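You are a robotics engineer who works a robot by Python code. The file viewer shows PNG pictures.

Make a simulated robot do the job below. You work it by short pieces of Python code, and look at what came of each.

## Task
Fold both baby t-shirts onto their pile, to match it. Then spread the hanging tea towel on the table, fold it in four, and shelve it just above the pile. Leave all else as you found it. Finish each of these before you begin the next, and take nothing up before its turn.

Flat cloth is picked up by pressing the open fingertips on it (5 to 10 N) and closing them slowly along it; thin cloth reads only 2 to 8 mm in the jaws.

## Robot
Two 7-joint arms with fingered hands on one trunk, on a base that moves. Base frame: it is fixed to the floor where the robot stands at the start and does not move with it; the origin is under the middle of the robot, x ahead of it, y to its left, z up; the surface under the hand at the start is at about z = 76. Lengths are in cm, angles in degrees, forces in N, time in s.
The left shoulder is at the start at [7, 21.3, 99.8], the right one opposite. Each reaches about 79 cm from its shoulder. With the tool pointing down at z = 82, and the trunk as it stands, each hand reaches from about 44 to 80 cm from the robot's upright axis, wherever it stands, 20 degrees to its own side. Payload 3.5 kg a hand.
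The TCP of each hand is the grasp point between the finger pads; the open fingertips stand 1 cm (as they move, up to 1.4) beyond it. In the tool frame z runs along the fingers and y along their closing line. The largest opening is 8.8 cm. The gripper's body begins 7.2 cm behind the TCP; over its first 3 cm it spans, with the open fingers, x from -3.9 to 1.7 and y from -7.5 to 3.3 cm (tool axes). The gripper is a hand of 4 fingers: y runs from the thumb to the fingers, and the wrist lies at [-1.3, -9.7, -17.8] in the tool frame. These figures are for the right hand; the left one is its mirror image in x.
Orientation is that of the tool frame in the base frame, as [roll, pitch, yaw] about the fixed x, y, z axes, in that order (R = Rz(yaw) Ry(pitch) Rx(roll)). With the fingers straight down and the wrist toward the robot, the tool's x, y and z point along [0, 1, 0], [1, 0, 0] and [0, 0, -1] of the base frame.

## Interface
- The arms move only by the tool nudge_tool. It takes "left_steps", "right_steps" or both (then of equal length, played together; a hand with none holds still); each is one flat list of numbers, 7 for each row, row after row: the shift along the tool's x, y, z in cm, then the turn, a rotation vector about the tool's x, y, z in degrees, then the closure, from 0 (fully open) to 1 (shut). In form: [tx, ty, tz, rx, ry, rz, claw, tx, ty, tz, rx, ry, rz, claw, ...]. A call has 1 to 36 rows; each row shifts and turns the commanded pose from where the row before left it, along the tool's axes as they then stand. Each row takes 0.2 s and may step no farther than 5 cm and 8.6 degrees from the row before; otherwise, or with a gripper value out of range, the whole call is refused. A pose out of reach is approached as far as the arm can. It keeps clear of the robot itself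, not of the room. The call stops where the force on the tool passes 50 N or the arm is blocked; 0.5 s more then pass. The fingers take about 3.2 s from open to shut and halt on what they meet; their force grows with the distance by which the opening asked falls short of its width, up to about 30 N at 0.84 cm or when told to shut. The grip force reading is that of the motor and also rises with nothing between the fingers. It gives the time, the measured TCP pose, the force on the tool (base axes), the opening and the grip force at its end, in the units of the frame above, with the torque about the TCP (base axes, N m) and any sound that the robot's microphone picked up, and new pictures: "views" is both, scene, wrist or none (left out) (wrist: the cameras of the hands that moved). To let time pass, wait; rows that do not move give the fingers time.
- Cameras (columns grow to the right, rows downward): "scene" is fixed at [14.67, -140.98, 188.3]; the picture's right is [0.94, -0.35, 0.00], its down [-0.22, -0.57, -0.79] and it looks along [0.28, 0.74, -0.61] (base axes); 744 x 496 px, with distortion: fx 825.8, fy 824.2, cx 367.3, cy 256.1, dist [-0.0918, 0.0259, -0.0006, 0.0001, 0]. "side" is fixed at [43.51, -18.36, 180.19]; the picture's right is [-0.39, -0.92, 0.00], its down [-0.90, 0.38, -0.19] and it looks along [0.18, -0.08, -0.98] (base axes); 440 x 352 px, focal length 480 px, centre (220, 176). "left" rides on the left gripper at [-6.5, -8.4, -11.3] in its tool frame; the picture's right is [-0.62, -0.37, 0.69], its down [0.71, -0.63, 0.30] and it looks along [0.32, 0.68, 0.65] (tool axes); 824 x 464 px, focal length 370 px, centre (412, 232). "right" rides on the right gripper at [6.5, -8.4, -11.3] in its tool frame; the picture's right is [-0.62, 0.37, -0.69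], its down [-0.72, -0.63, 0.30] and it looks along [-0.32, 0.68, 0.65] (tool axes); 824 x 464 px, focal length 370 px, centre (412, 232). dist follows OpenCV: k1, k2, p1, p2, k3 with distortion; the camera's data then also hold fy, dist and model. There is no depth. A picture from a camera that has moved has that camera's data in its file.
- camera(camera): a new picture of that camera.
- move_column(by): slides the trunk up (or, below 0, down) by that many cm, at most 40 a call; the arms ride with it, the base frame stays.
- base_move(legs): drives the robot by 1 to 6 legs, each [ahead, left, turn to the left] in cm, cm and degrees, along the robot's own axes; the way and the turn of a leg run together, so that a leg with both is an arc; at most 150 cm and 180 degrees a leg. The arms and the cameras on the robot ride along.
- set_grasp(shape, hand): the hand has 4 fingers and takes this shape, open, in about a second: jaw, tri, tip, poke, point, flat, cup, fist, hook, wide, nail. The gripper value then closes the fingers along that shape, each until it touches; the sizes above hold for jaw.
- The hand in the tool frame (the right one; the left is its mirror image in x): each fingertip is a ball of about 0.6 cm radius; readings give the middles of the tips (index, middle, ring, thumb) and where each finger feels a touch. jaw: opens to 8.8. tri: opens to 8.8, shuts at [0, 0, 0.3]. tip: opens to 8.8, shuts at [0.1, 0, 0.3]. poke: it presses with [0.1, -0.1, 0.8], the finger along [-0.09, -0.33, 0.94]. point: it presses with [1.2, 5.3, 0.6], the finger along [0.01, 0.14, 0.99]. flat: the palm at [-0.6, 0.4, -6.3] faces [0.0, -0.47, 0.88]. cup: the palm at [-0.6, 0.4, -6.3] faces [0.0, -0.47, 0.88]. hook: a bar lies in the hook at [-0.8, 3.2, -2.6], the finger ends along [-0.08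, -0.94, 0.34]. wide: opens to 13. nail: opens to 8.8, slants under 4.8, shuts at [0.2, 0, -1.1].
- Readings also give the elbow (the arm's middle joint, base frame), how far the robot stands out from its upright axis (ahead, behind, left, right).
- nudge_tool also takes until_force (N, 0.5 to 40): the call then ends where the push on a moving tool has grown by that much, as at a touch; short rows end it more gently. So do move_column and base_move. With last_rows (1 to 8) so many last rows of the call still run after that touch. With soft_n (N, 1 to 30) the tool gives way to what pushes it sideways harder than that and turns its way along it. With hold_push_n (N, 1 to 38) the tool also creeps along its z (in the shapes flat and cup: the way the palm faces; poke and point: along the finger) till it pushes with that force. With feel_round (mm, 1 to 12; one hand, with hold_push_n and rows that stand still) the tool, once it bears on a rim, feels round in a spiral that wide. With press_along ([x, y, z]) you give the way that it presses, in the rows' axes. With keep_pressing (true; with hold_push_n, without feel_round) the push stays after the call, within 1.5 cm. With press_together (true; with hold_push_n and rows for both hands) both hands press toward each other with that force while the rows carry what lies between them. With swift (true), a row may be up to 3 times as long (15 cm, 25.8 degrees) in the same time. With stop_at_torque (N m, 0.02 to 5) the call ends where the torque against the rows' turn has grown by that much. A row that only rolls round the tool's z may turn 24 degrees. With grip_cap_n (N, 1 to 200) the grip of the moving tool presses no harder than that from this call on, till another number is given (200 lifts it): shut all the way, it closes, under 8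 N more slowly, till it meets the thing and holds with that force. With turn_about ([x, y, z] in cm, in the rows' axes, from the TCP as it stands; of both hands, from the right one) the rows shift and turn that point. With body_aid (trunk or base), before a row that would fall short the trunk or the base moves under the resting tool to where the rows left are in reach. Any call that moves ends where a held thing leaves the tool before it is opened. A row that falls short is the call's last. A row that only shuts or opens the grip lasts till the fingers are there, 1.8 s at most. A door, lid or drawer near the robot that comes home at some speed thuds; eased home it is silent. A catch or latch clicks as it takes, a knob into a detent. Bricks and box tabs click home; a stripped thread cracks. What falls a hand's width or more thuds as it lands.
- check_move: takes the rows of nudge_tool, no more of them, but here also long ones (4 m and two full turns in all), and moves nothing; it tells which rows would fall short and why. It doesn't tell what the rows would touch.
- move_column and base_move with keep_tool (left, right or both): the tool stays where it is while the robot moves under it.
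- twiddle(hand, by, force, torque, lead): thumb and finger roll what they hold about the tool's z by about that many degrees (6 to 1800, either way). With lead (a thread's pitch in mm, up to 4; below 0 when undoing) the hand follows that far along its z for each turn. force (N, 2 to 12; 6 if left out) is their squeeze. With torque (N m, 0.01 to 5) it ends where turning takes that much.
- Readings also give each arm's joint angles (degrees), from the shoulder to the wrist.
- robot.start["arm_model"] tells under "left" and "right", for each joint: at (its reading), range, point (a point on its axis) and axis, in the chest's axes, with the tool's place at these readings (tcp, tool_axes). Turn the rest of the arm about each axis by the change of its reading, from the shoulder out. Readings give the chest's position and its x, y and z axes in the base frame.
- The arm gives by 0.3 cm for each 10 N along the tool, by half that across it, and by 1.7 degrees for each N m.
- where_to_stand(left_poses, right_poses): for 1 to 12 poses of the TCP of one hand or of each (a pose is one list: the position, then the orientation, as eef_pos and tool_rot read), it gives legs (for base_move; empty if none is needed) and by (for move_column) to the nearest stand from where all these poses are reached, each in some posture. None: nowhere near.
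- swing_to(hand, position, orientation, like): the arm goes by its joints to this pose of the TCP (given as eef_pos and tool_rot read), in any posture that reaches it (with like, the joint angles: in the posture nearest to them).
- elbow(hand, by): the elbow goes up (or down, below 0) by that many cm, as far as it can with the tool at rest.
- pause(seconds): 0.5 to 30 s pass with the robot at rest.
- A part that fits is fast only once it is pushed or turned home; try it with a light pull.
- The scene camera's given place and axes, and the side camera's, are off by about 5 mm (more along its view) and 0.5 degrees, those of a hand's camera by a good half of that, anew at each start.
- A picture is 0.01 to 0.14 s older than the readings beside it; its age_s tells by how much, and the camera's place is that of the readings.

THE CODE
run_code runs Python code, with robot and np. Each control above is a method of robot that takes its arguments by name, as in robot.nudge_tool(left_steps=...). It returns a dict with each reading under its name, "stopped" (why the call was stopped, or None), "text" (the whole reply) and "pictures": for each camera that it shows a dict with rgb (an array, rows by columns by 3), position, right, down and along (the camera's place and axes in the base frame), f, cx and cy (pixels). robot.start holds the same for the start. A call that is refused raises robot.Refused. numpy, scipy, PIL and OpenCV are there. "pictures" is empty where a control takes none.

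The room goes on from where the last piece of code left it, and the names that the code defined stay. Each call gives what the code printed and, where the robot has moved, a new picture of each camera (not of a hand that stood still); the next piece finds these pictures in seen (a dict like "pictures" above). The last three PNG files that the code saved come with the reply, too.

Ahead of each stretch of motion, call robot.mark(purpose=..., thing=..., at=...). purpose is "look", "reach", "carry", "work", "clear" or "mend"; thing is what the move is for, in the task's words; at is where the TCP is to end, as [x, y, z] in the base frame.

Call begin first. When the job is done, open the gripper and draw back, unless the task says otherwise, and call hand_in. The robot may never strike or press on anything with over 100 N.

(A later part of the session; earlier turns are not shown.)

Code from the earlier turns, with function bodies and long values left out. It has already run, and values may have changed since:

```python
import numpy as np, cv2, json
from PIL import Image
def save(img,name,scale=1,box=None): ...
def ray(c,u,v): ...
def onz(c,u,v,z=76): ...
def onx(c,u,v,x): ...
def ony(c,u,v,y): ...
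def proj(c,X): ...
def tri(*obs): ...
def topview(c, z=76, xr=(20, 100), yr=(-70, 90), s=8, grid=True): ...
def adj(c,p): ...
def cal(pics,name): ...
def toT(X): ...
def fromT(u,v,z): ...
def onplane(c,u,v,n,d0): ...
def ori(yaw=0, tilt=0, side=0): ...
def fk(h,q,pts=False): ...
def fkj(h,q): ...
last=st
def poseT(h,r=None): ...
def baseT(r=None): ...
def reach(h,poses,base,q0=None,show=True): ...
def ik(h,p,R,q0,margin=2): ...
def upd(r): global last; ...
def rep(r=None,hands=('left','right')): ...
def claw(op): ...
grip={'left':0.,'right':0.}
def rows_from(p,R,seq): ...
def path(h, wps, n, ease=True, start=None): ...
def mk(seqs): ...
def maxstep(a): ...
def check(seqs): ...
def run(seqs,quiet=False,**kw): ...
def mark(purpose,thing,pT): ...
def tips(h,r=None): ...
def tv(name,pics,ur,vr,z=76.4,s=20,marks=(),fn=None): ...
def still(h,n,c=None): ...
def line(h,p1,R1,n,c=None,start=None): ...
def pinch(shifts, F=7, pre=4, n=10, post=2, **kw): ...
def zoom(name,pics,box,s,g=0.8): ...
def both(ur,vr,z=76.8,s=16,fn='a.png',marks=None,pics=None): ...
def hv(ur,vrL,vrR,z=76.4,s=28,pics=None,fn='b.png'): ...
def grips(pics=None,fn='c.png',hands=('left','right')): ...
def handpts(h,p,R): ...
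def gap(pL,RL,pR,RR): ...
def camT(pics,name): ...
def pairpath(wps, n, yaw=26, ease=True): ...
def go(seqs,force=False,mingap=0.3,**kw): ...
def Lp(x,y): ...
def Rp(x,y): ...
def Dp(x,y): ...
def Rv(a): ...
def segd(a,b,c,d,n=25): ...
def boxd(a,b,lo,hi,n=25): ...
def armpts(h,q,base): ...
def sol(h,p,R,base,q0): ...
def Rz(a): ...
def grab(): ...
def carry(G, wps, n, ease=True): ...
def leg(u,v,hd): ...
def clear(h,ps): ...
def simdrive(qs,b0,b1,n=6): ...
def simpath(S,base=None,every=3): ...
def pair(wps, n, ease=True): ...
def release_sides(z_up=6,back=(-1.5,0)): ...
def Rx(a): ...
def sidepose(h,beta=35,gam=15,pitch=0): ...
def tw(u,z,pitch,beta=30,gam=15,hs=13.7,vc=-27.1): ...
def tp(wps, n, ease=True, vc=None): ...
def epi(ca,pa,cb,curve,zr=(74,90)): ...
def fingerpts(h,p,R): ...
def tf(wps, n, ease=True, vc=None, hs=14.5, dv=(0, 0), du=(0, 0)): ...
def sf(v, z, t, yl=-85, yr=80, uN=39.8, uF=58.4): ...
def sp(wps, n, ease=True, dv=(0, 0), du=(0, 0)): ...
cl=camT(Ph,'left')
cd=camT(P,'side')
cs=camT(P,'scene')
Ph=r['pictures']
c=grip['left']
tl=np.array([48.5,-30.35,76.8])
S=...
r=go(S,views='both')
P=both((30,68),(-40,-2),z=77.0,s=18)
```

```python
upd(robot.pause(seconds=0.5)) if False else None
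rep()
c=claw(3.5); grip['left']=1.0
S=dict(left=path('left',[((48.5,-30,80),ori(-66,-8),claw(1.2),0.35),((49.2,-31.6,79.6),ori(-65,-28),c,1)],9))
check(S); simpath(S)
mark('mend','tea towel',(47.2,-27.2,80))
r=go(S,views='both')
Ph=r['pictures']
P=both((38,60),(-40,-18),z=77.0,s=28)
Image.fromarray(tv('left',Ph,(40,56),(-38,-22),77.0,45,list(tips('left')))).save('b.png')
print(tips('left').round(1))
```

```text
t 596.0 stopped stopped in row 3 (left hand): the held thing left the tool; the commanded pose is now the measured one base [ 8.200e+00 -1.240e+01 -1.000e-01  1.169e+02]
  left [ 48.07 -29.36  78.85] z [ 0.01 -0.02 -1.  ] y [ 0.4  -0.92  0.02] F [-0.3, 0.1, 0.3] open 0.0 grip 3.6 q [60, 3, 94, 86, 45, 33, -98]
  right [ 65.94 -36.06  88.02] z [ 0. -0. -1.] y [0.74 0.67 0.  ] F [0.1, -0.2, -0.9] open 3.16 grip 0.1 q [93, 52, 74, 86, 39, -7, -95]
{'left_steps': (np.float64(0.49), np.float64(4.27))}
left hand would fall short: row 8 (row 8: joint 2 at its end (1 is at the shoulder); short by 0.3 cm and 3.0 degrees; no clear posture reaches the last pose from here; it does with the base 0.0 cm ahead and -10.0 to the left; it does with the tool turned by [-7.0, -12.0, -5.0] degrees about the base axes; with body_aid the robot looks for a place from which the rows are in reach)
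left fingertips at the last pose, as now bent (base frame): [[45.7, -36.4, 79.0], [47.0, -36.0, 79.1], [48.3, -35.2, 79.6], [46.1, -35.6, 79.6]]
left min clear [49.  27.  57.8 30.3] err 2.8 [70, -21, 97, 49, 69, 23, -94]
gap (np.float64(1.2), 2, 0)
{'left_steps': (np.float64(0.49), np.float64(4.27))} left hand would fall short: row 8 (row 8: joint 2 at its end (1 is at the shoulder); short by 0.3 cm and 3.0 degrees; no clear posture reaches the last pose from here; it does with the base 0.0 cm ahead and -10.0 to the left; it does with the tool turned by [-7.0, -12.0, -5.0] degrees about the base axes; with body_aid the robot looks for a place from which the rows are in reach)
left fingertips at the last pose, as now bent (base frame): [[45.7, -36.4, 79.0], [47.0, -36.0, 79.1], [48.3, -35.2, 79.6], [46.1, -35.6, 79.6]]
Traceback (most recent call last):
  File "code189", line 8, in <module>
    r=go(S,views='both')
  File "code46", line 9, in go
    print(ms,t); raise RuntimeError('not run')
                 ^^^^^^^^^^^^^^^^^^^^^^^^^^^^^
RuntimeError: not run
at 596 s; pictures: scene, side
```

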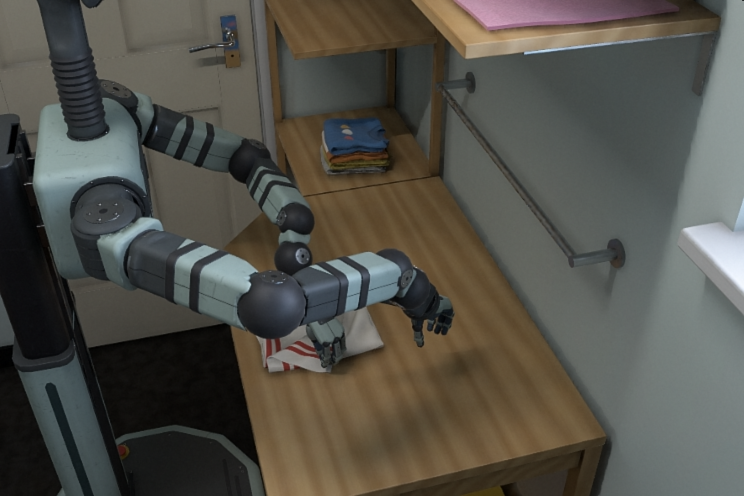

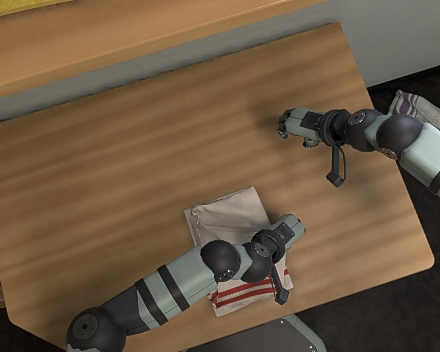

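```python
q=np.array(last['right_joint angles'],float)
for yw in (100,112):
  q=np.array(last['right_joint angles'],float)
  for p,t in [((54,-34,83),15),((49,-31,78.4),25),((47.5,-28,80),20),((43,-21.5,86),-5),((40,-17,84),-22),((38,-12.8,79.5),-38),((36.5,-10,79),-12)]:
    q,e,ps=sol('right',p,ori(yw,t),baseT(),q); print(yw,p,t,'e %.1f'%e,q.round(0).astype(int).tolist(),ps[3].round(0),ps[5].round(0))
```

```text
100 (54, -34, 83) 15 e 0.0 [94, 48, 48, 79, 20, -55, -138] [ 36. -54. 117.] [ 58. -48.  98.]
100 (49, -31, 78.4) 25 e 0.0 [83, 50, 48, 82, 3, -55, -135] [ 35. -55. 112.] [ 53. -47.  90.]
100 (47.5, -28, 80) 20 e 0.0 [91, 49, 42, 94, 4, -43, -131] [ 36. -55. 115.] [ 51. -43.  93.]
100 (43, -21.5, 86) -5 e 0.0 [111, 37, 45, 122, 24, -10, -110] [ 39. -50. 124.] [ 46. -29. 105.]
100 (40, -17, 84) -22 e 0.0 [109, 14, 51, 123, 37, 1, -88] [ 43. -38. 125.] [ 42. -19. 104.]
100 (38, -12.8, 79.5) -38 e 0.0 [99, -9, 57, 108, 55, 1, -77] [ 44. -27. 120.] [39. -9. 99.]
100 (36.5, -10, 79) -12 e 0.0 [91, 11, 58, 117, 34, 12, -94] [ 44. -37. 116.] [ 39. -15.  98.]
112 (54, -34, 83) 15 e 0.0 [97, 39, 37, 72, 11, -66, -139] [ 39. -51. 118.] [ 60. -46.  98.]
112 (49, -31, 78.4) 25 e 0.0 [86, 41, 38, 74, -4, -66, -134] [ 38. -52. 113.] [ 56. -46.  90.]
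112 (47.5, -28, 80) 20 e 0.0 [95, 39, 31, 87, -5, -53, -130] [ 39. -51. 117.] [ 54. -42.  93.]
112 (43, -21.5, 86) -5 e 0.0 [118, 27, 33, 119, 13, -19, -116] [ 40. -46. 127.] [ 47. -29. 105.]
112 (40, -17, 84) -22 e 0.0 [115, 7, 43, 122, 26, -4, -97] [ 42. -36. 128.] [ 42. -19. 104.]
112 (38, -12.8, 79.5) -38 e 0.0 [101, -11, 54, 109, 52, 1, -86] [ 43. -26. 121.] [38. -9. 99.]
112 (36.5, -10, 79) -12 e 0.0 [94, 9, 55, 115, 32, 5, -104] [ 44. -36. 117.] [ 40. -15.  98.]
at 596 s; pictures: none, as the robot has not moved
```

```python
c=claw(3.6); Rs=ori(110,32)
thumb=np.array([0,-2.45,0.25])
pre=np.array([51.0,-32.0,78.0])-Rs@thumb
S=dict(left=path('left',[((48.2,-28.5,84),ori(-66),claw(0.8),0.18),((54,-12,89),ori(-55),claw(2.4),0.55),((62,2,89),ori(-42),claw(3.2),1)],20),
       right=path('right',[((64,-38,87.5),ori(56,4),grip['right'],0.25),((56,-35.5,84),ori(90,20),c,0.7),(pre,Rs,c,1)],20))
check(S); simpath(S)
mark('mend','tea towel',(47,-27,80))
r=go(S,views='both')
Ph=r['pictures']
P=both((38,60),(-40,-18),z=77.0,s=28)
Image.fromarray(tv('right',Ph,(40,56),(-38,-22),77.0,45,list(tips('right')))).save('b.png')
print(tips('right').round(1))
```

```text
{'left_steps': (np.float64(3.81), np.float64(1.85)), 'right_steps': (np.float64(1.51), np.float64(5.19))}
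every row is in reach
left fingertips at the last pose, as now bent (base frame): [[61.9, -4.4, 88.6], [62.9, -3.4, 88.7], [63.6, -2.1, 89.0], [61.8, -3.4, 88.8]]
right fingertips at the last pose, as now bent (base frame): [[46.3, -32.9, 80.4], [47.7, -32.5, 80.4], [49.1, -32.2, 80.7], [47.8, -36.5, 78.1]]
left min clear [34.6 11.  37.1 23.5] err 0.0 [91, 46, 79, 99, 43, 7, -83]
right min clear [74.3 71.4 99.5 20.2] err 0.0 [79, 41, 45, 67, -11, -73, -126]
gap (np.float64(10.4), 5, 0)
t 601.0 stopped None base [ 8.200e+00 -1.240e+01 -1.000e-01  1.168e+02]
  left [62.02  2.09 88.92] z [ 0. -0. -1.] y [ 0.74 -0.67  0.  ] F [-0.7, 0.0, 0.1] open 3.14 grip 0.0 q [68, 46, 114, 98, 61, 16, -92]
  right [ 50.34 -30.2   79.51] z [-0.18  0.5  -0.85] y [-0.29  0.8   0.53] F [0.3, -0.4, -0.6] open 3.54 grip 0.1 q [77, 44, 58, 69, 19, -71, -148]
[[ 49.2 -28.4  80.5]
 [ 50.6 -27.8  80.5]
 [ 51.8 -27.5  80.9]
 [ 50.9 -32.1  78. ]]
at 601 s; pictures: scene, right, left, side, a.png, b.png
```

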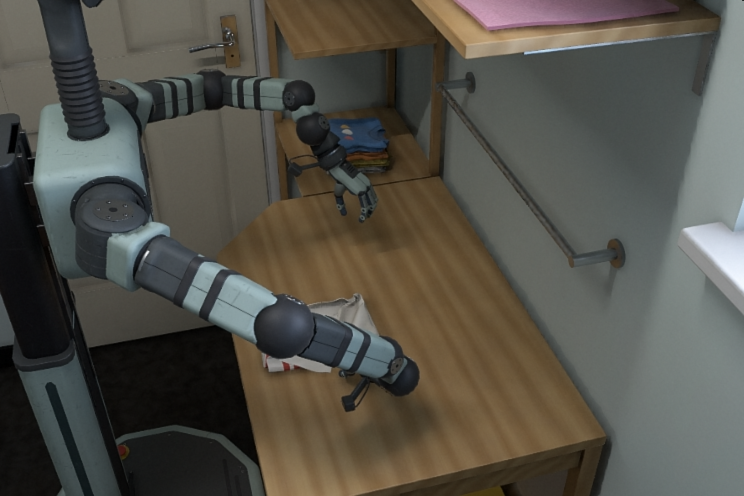

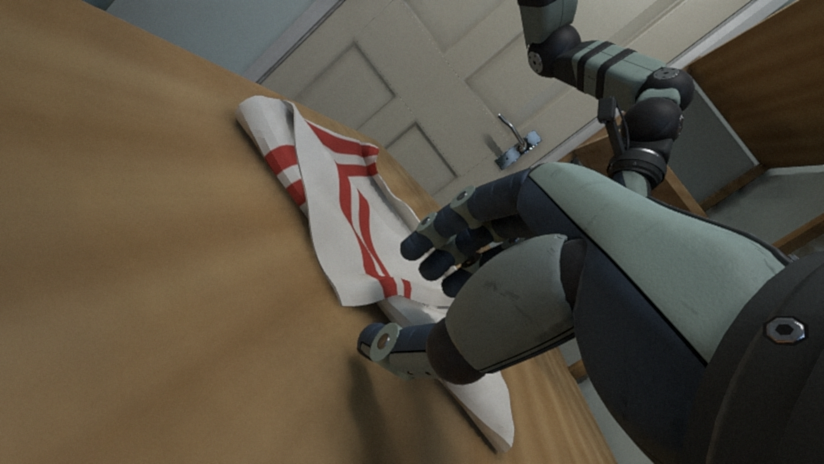

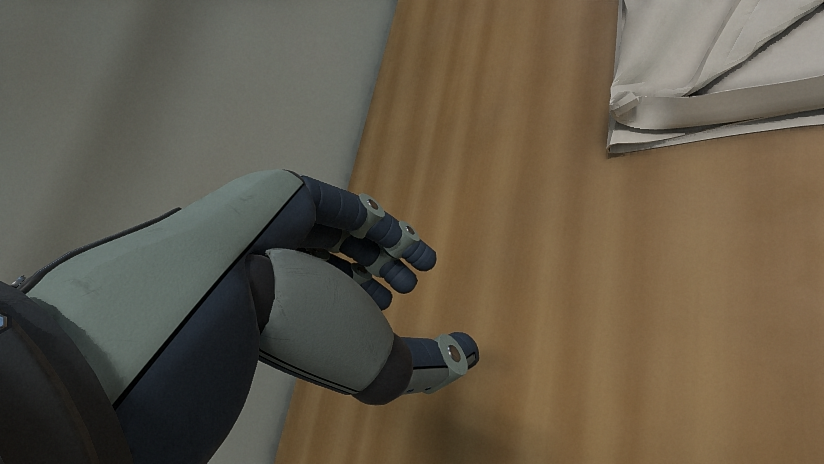

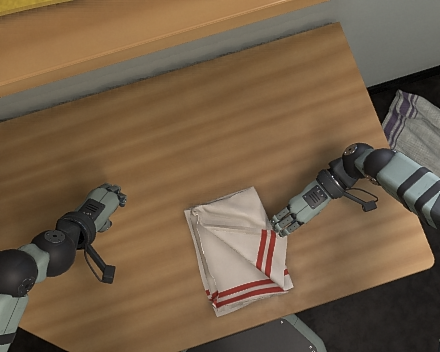

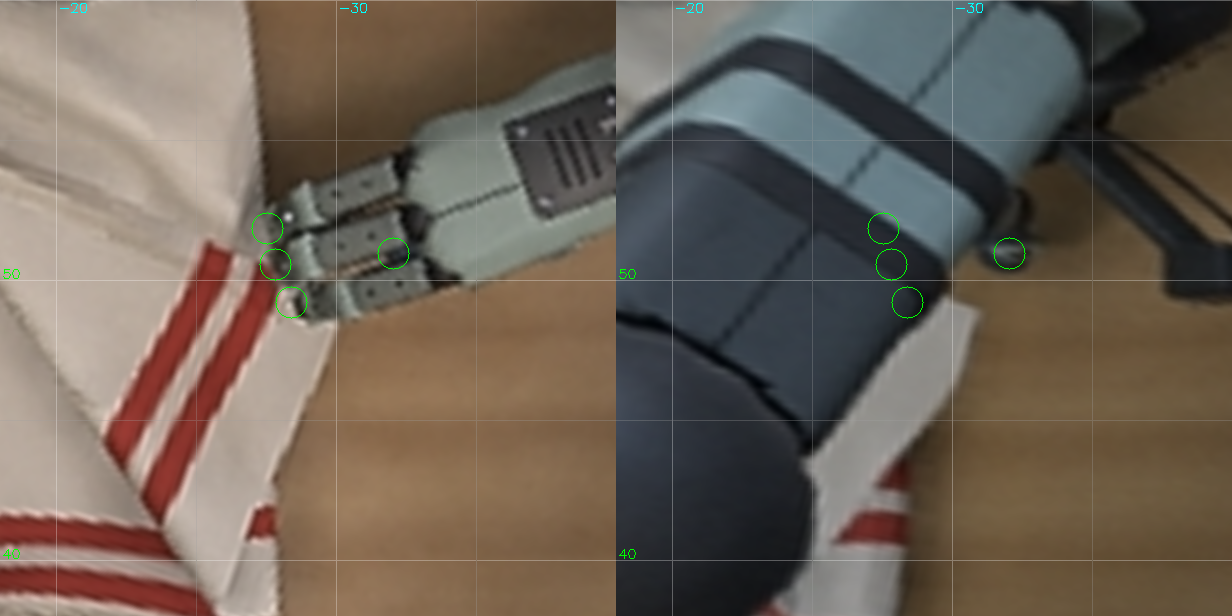

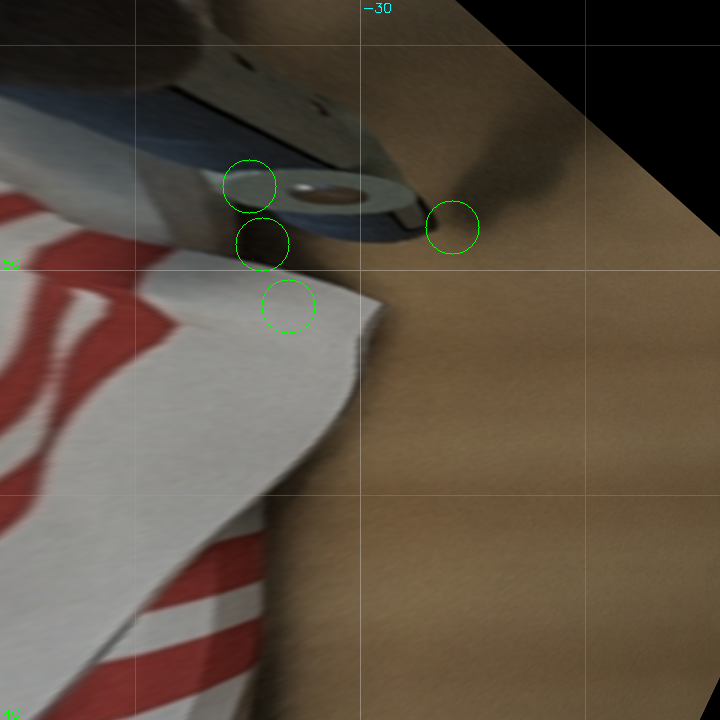

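```python
Ph=last['pictures']; cr=camT(Ph,'right')
zoom('right',Ph,(280,220,460,380),6,0.7).save('a.png')
print(cr['position'])
# side edge in plan: from (48.95,-30.8) toward (50.2,-27.6)
def online(c,px,A,B):
    o,d=ray(c,*px); A=np.array(A);B=np.array(B); n=np.array([-(B-A)[1],(B-A)[0]]); t=((A-o[:2])@n)/(d[:2]@n); return (o+t*d).round(2)
for px in [(343,306),(355,305),(368,303),(385,298),(397,296)]: print(px,online(cr,px,(49.05,-30.8),(50.3,-27.6)))
for yw,tl in [(130,28),(140,25),(145,25),(150,20)]:
    Rs=ori(yw,tl); p=np.array([50.6,-29.9,77.3])-Rs@thumb
    S=dict(right=path('right',[(p,Rs,grip['right'],1)],8))
    print(yw,tl,robot.check_move(**mk(S))['text'][:200].split('\n')[0]); simpath(S)
```

```text
[ 48.71536171 -44.87298368  84.042425  ]
(343, 306) [ 49.34 -30.07  76.83]
(355, 305) [ 49.65 -29.25  76.92]
(368, 303) [ 49.99 -28.39  77.11]
(385, 298) [ 50.36 -27.45  77.59]
(397, 296) [ 50.73 -26.5   77.83]
130 28 every row is in reach
right min clear [69.7 68.4 99.5 25.6] err 0.0 [82, 27, 34, 59, -15, -82, -129]
140 25 every row is in reach
right min clear [67.9 66.6 99.5 24.2] err 0.0 [84, 21, 27, 56, -20, -86, -131]
145 25 every row is in reach
right min clear [67.1 66.  99.5 23.7] err 0.0 [83, 18, 26, 53, -22, -89, -132]
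150 20 every row is in reach
right min clear [66.2 64.6 99.3 23.4] err 0.0 [88, 15, 18, 58, -25, -84, -133]
at 601 s; pictures: scene, side, a.png
```

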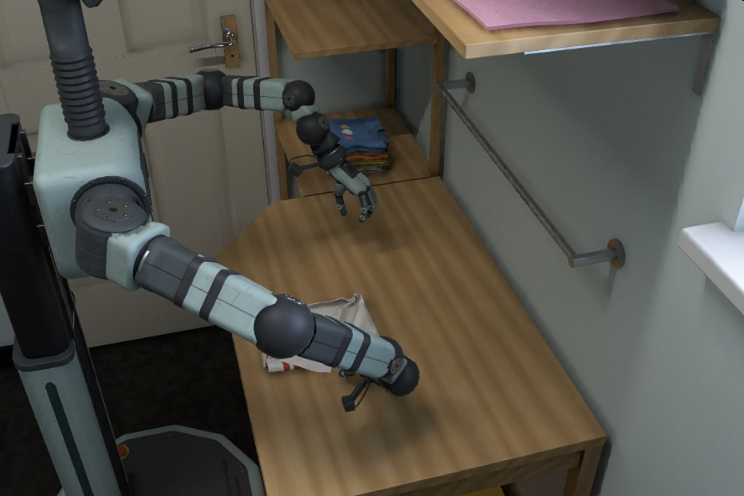

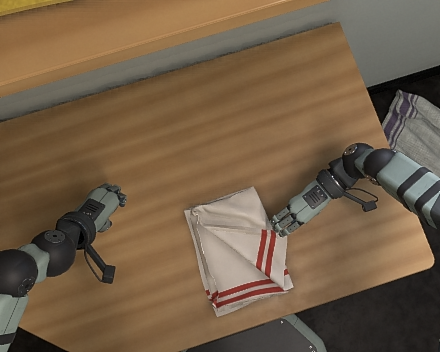

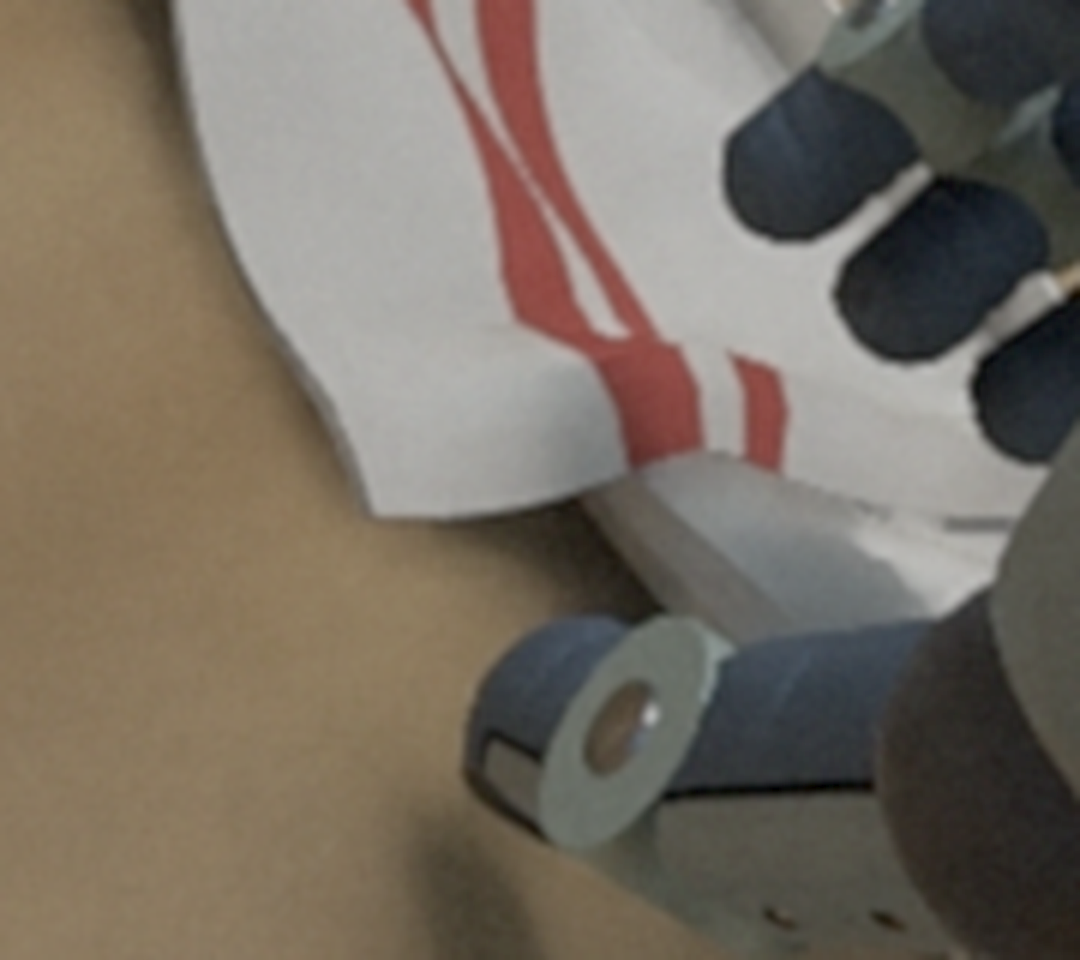

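```python
c=claw(3.0)
S=dict(right=path('right',[((53,-35,83),ori(100,24),grip['right'],0.22),((62,-41,87),ori(62,6),claw(3.3),0.62),((66,-41,88),ori(42),claw(3.2),1)],18),
       left=path('left',[((58,-5,88.5),ori(-40),c,0.3),((50.5,-24,84.5),ori(-31),c,0.75),((48.3,-29.4,80.6),ori(-28),c,1)],18))
check(S); simpath(S)
mark('mend','tea towel',(48.3,-29.4,77.1))
r=go(S,views='both')
Ph=r['pictures']
Image.fromarray(np.hstack([tv('left',Ph,(41,55),(-36,-22),z,45,list(tips('left'))) for z in (76.5,77.0)])).save('b.png')
print(tips('left').round(2))
```

```text
{'right_steps': (np.float64(2.33), np.float64(7.26)), 'left_steps': (np.float64(3.67), np.float64(1.39))}
every row is in reach
left fingertips at the last pose, as now bent (base frame): [[47.0, -35.4, 80.1], [47.8, -34.2, 80.2], [48.5, -33.1, 80.5], [43.7, -32.5, 80.3]]
right fingertips at the last pose, as now bent (base frame): [[63.5, -45.1, 87.7], [64.5, -46.2, 87.7], [65.2, -47.3, 88.0], [60.0, -48.3, 87.8]]
right min clear [77.  72.  99.5 19.8] err 0.0 [105, 50, 50, 80, 24, -18, -91]
left min clear [36.8 12.  36.4 25.1] err 0.0 [72, -10, 83, 84, 62, 49, -36]
gap (np.float64(13.7), 5, 0)
t 605.5 stopped None base [ 8.200e+00 -1.240e+01 -1.000e-01  1.169e+02]
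  right [ 65.98 -41.02  88.03] z [-0.01 -0.   -1.  ] y [ 0.74  0.67 -0.01] F [0.1, 0.1, -0.8] open 3.25 grip 0.0 q [95, 55, 70, 81, 38, -13, -99]
  left [ 48.34 -29.49  80.56] z [-0.    0.01 -1.  ] y [ 0.88 -0.47 -0.01] F [-0.6, 0.3, 0.2] open 3.04 grip 0.1 q [67, -9, 88, 84, 66, 55, -40]
[[ 49.9  -30.91  80.2 ]
 [ 50.63 -29.64  80.3 ]
 [ 51.33 -28.45  80.53]
 [ 46.42 -28.43  80.4 ]]
at 606 s; pictures: scene, right, left, side, b.png
```

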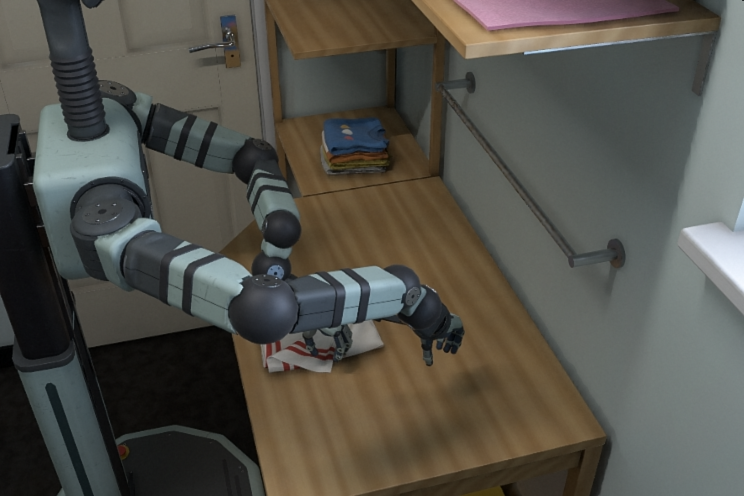

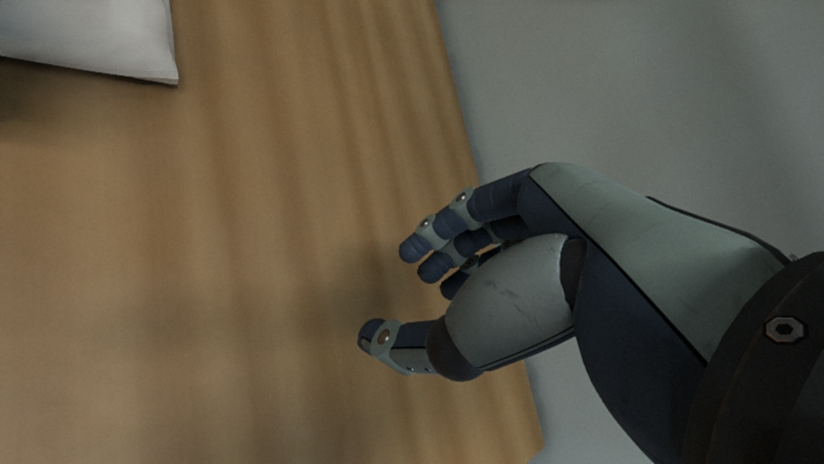

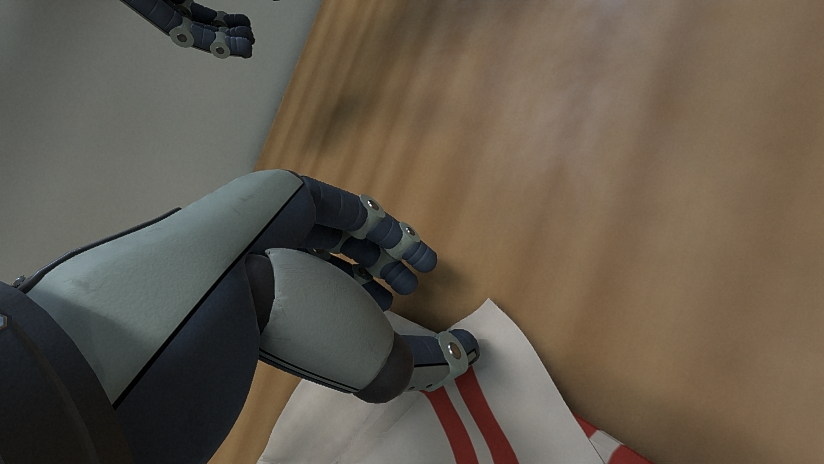

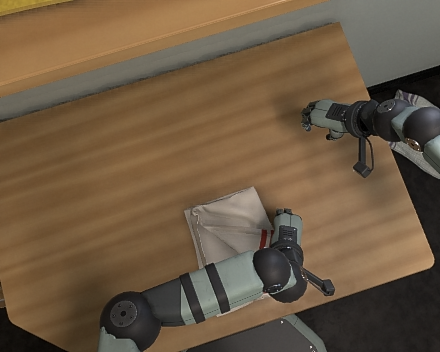

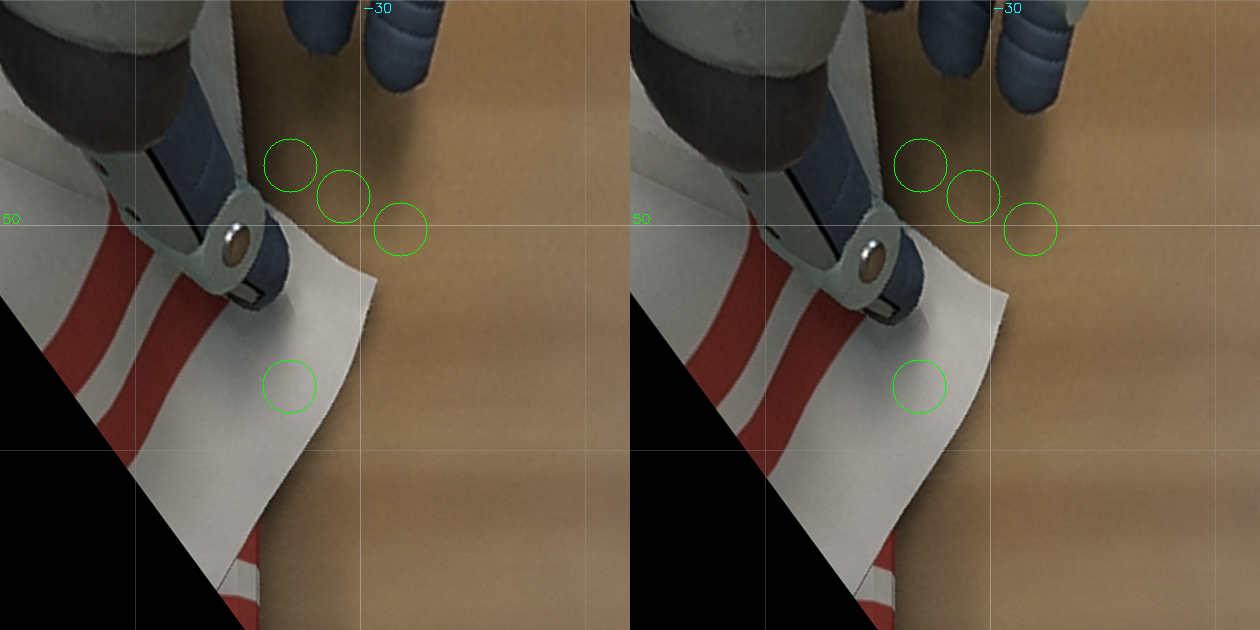

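```python
c=grip['left']; tl=np.array([48.2,-29.47,76.8])
S=dict(left=path('left',[(tl+[0,0,1.8],ori(-28),c,2),(tl,ori(-28),c,5)],5,ease=False))
r=go(S,until_force=3)
r=pinch({'left':-0.2},F=6,pre=4,n=9,post=2,grip_cap_n=15,views='both')
print(r['left_fingertips'])
```

```text
gap (np.float64(14.4), 5, 0)
t 607.8 stopped stopped in row 5 (left hand): the force on the tool changed by as much as was asked; the commanded pose now lies on the row's line, as far along as the tool got base [ 8.200e+00 -1.240e+01 -1.000e-01  1.168e+02]
  left [ 48.25 -29.48  77.13] z [ 0.  0. -1.] y [ 0.88 -0.47  0.  ] F [-0.3, 0.0, 0.7] open 3.04 grip 0.2 q [65, -8, 83, 82, 55, 55, -46]
t 612.8 stopped None base [ 8.200e+00 -1.240e+01 -1.000e-01  1.169e+02]
  left [ 48.06 -29.48  77.01] z [ 0.01 -0.   -1.  ] y [ 0.88 -0.47  0.01] F [-0.6, -0.2, 6.4] open 0.49 grip 14.5 q [65, -8, 82, 83, 54, 55, -46]
[[-0.35, 0.78, 0.26], [0.94, 0.76, 0.22], [2.26, 0.55, 0.15], [-0.03, -0.31, 0.11]]
at 613 s; pictures: scene, left, side
```

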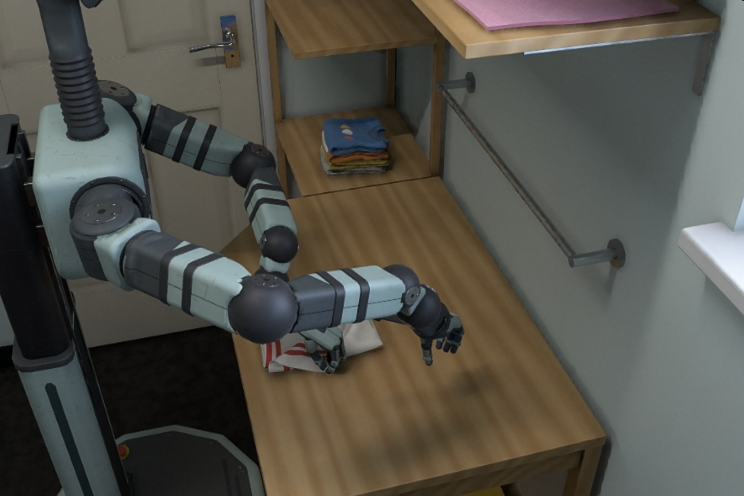

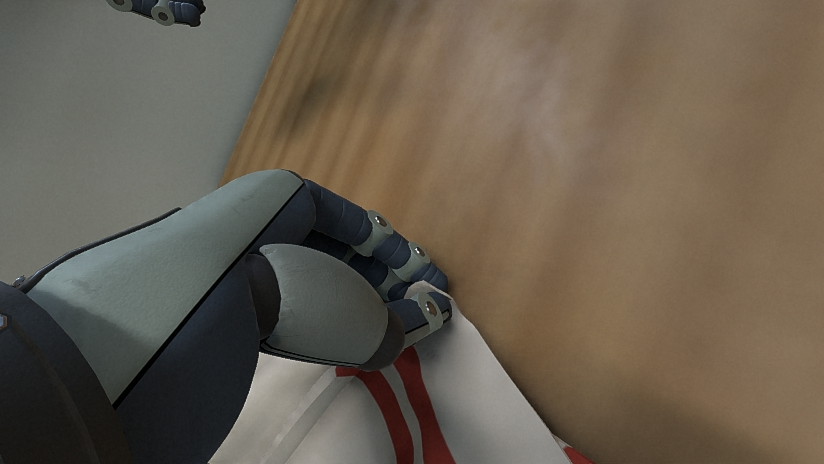

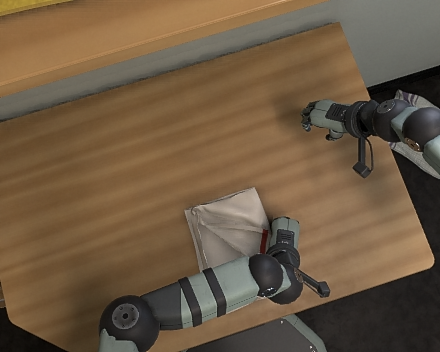

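```python
mark('mend','tea towel',(38,-13,79.5))
S=dict(left=path('left',[((47.6,-28.8,80.8),ori(-31,2),1,0.25),((45.5,-26,84.4),ori(-44,7),1,0.5),((42.5,-21.7,85.6),ori(-60,15),1,0.76),((40,-17.5,83.8),ori(-75,26),1,1)],15))
simpath(S)
r=go(S,views='both')
P=both((30,68),(-40,-2),z=77.0,s=18)
```

```text
left min clear [43.  15.4 36.9 37.1] err 0.0 [64, 42, 70, 125, -2, 20, -122]
gap (np.float64(14.4), 5, 0)
t 616.3 stopped None base [ 8.200e+00 -1.240e+01 -1.000e-01  1.168e+02]
  left [ 40.08 -17.35  83.61] z [ 0.11 -0.42 -0.9 ] y [ 0.24 -0.87  0.44] F [-0.2, 0.0, 0.0] open 0.44 grip 15.1 q [66, 41, 66, 126, -5, 20, -123]
at 616 s; pictures: scene, left, side, a.png
```

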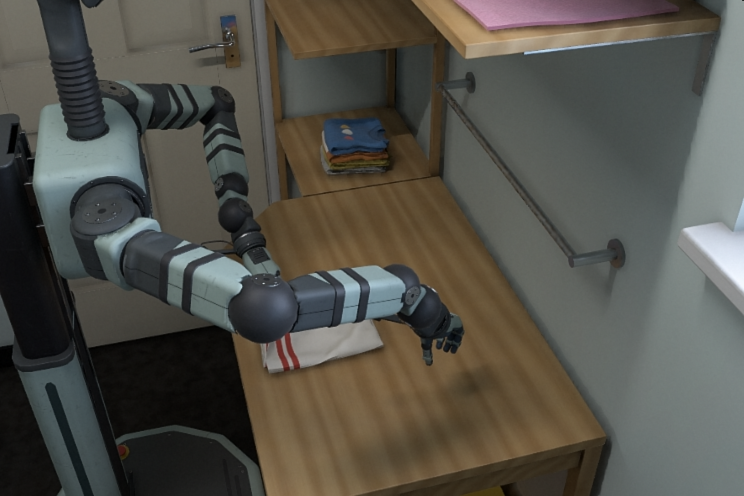

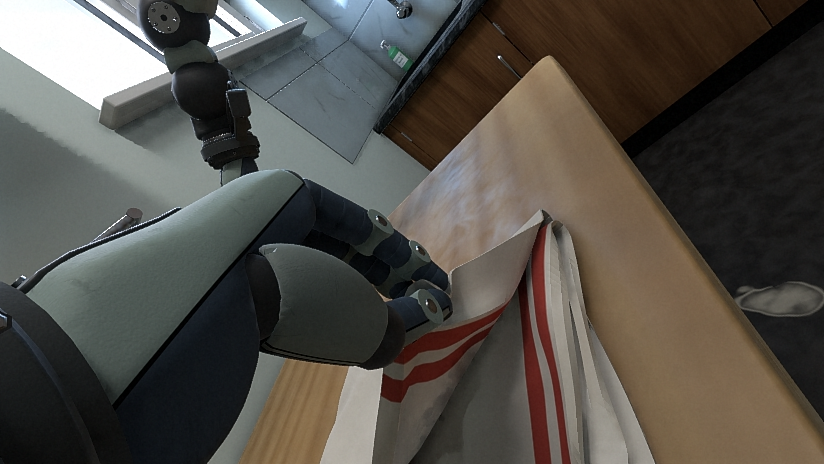

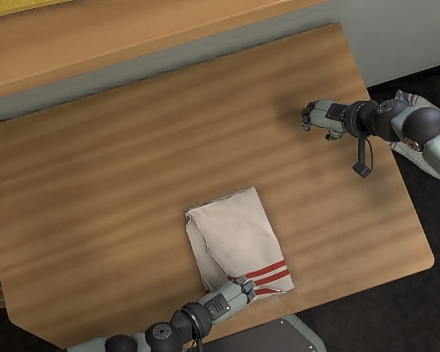

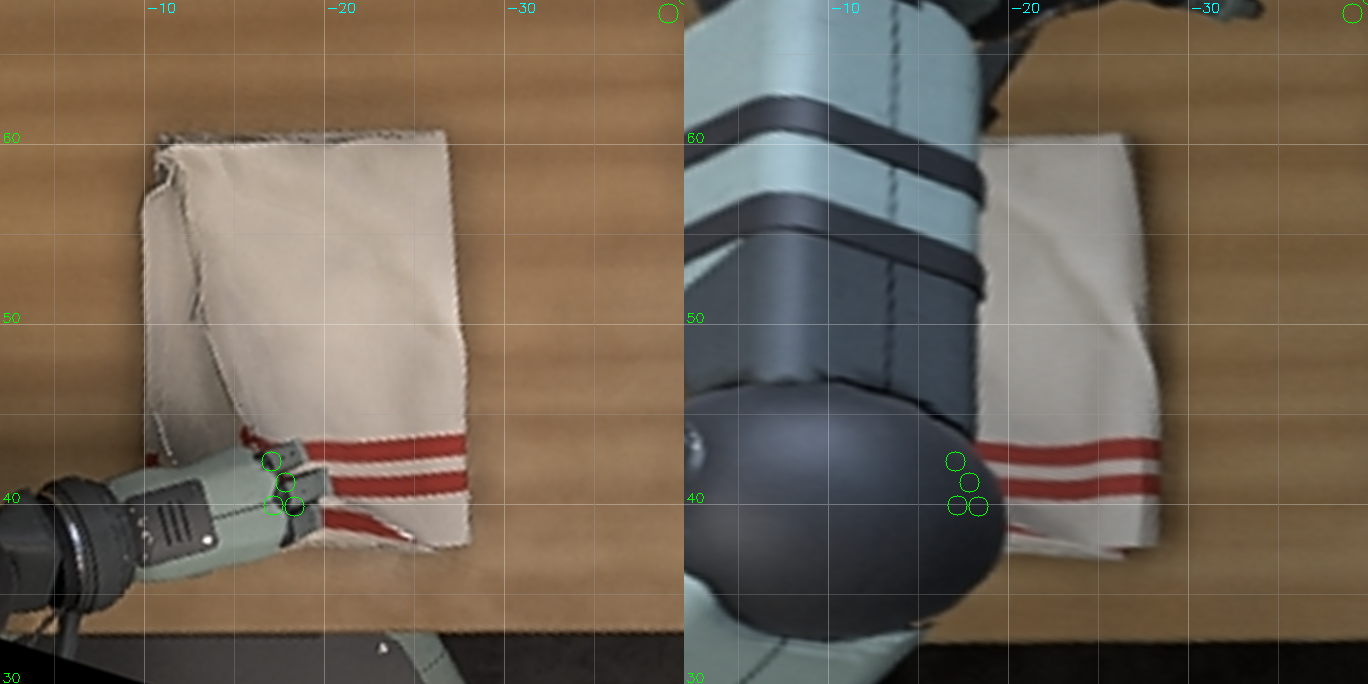

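```python
S=dict(left=path('left',[((38.7,-15,81.2),ori(-80,34),1,0.55),((38.0,-13.1,79.2),ori(-82,39),1,1)],7))
simpath(S)
r=go(S,views='both',until_force=4)
P=both((30,68),(-40,-2),z=77.0,s=18)
```

```text
left min clear [42.2 17.8 34.9 45.8] err 0.0 [62, 46, 53, 113, -23, -10, -134]
gap (np.float64(25.7), 6, 0)
t 620.0 stopped None base [ 8.200e+00 -1.240e+01 -1.000e-01  1.168e+02]
  left [ 38.03 -13.23  79.15] z [ 0.09 -0.62 -0.78] y [ 0.11 -0.77  0.63] F [-0.3, -0.2, 0.3] open 0.43 grip 14.8 q [57, 48, 60, 114, -18, -10, -137]
at 620 s; pictures: scene, left, side, a.png
```

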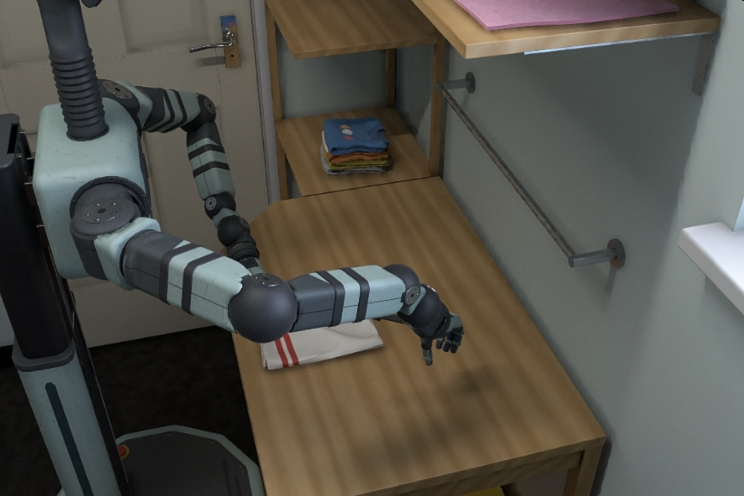

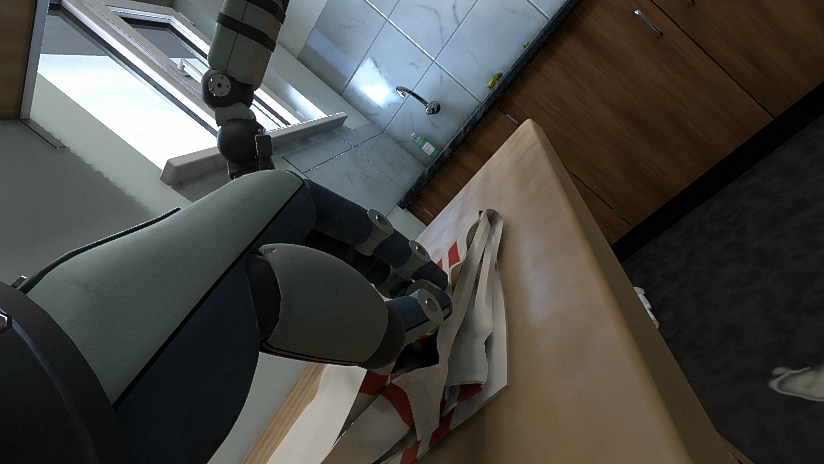

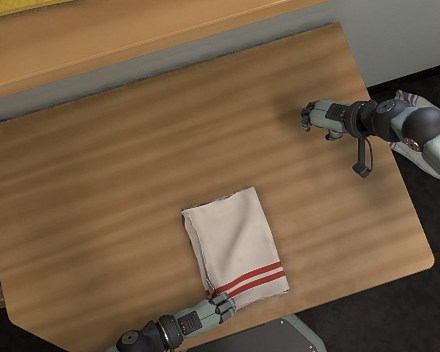

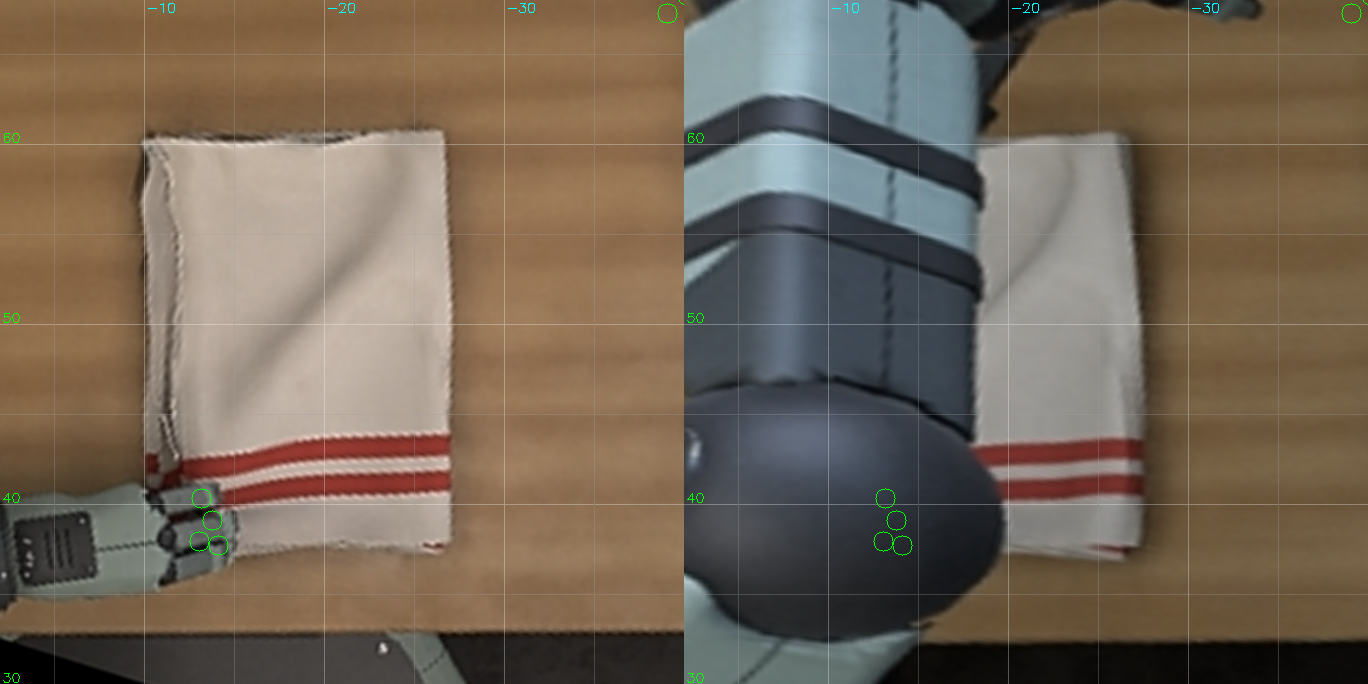

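```python
c=claw(3.2)
S=dict(left=path('left',[((38,-12.7,79.4),ori(-82,33),claw(1.7),3),((38,-11.6,79.4),ori(-82,22),c,6),((38,-9.5,78.8),ori(-82,12),c,9),((38.1,-7.3,78.6),ori(-82,8),c,11),((40,-5.5,83),ori(-76,5),c,14),((52,-3,88),ori(-55),c,20)],20,ease=False))
check(S); simpath(S)
mark('clear','tea towel',(52,-3,88))
r=go(S,views='both')
P=both((30,68),(-40,-2),z=77.2,s=18)
```

```text
{'left_steps': (np.float64(2.85), np.float64(3.67))}
every row is in reach
left fingertips at the last pose, as now bent (base frame): [[51.5, -8.8, 87.7], [52.6, -7.9, 87.8], [53.7, -7.0, 88.0], [51.3, -7.6, 88.0]]
left min clear [39.8 14.5 34.4 32.3] err 0.0 [103, 45, 59, 119, 31, 11, -78]
gap (np.float64(31.7), 6, 0)
t 624.6 stopped None base [ 8.20e+00 -1.24e+01 -1.00e-01  1.17e+02]
  left [51.99 -2.98 88.02] z [-0. -0. -1.] y [ 0.57 -0.82  0.  ] F [-0.3, 0.4, 0.6] open 3.11 grip 0.1 q [98, 48, 66, 121, 35, 13, -80]
at 625 s; pictures: scene, left, side, a.png
```

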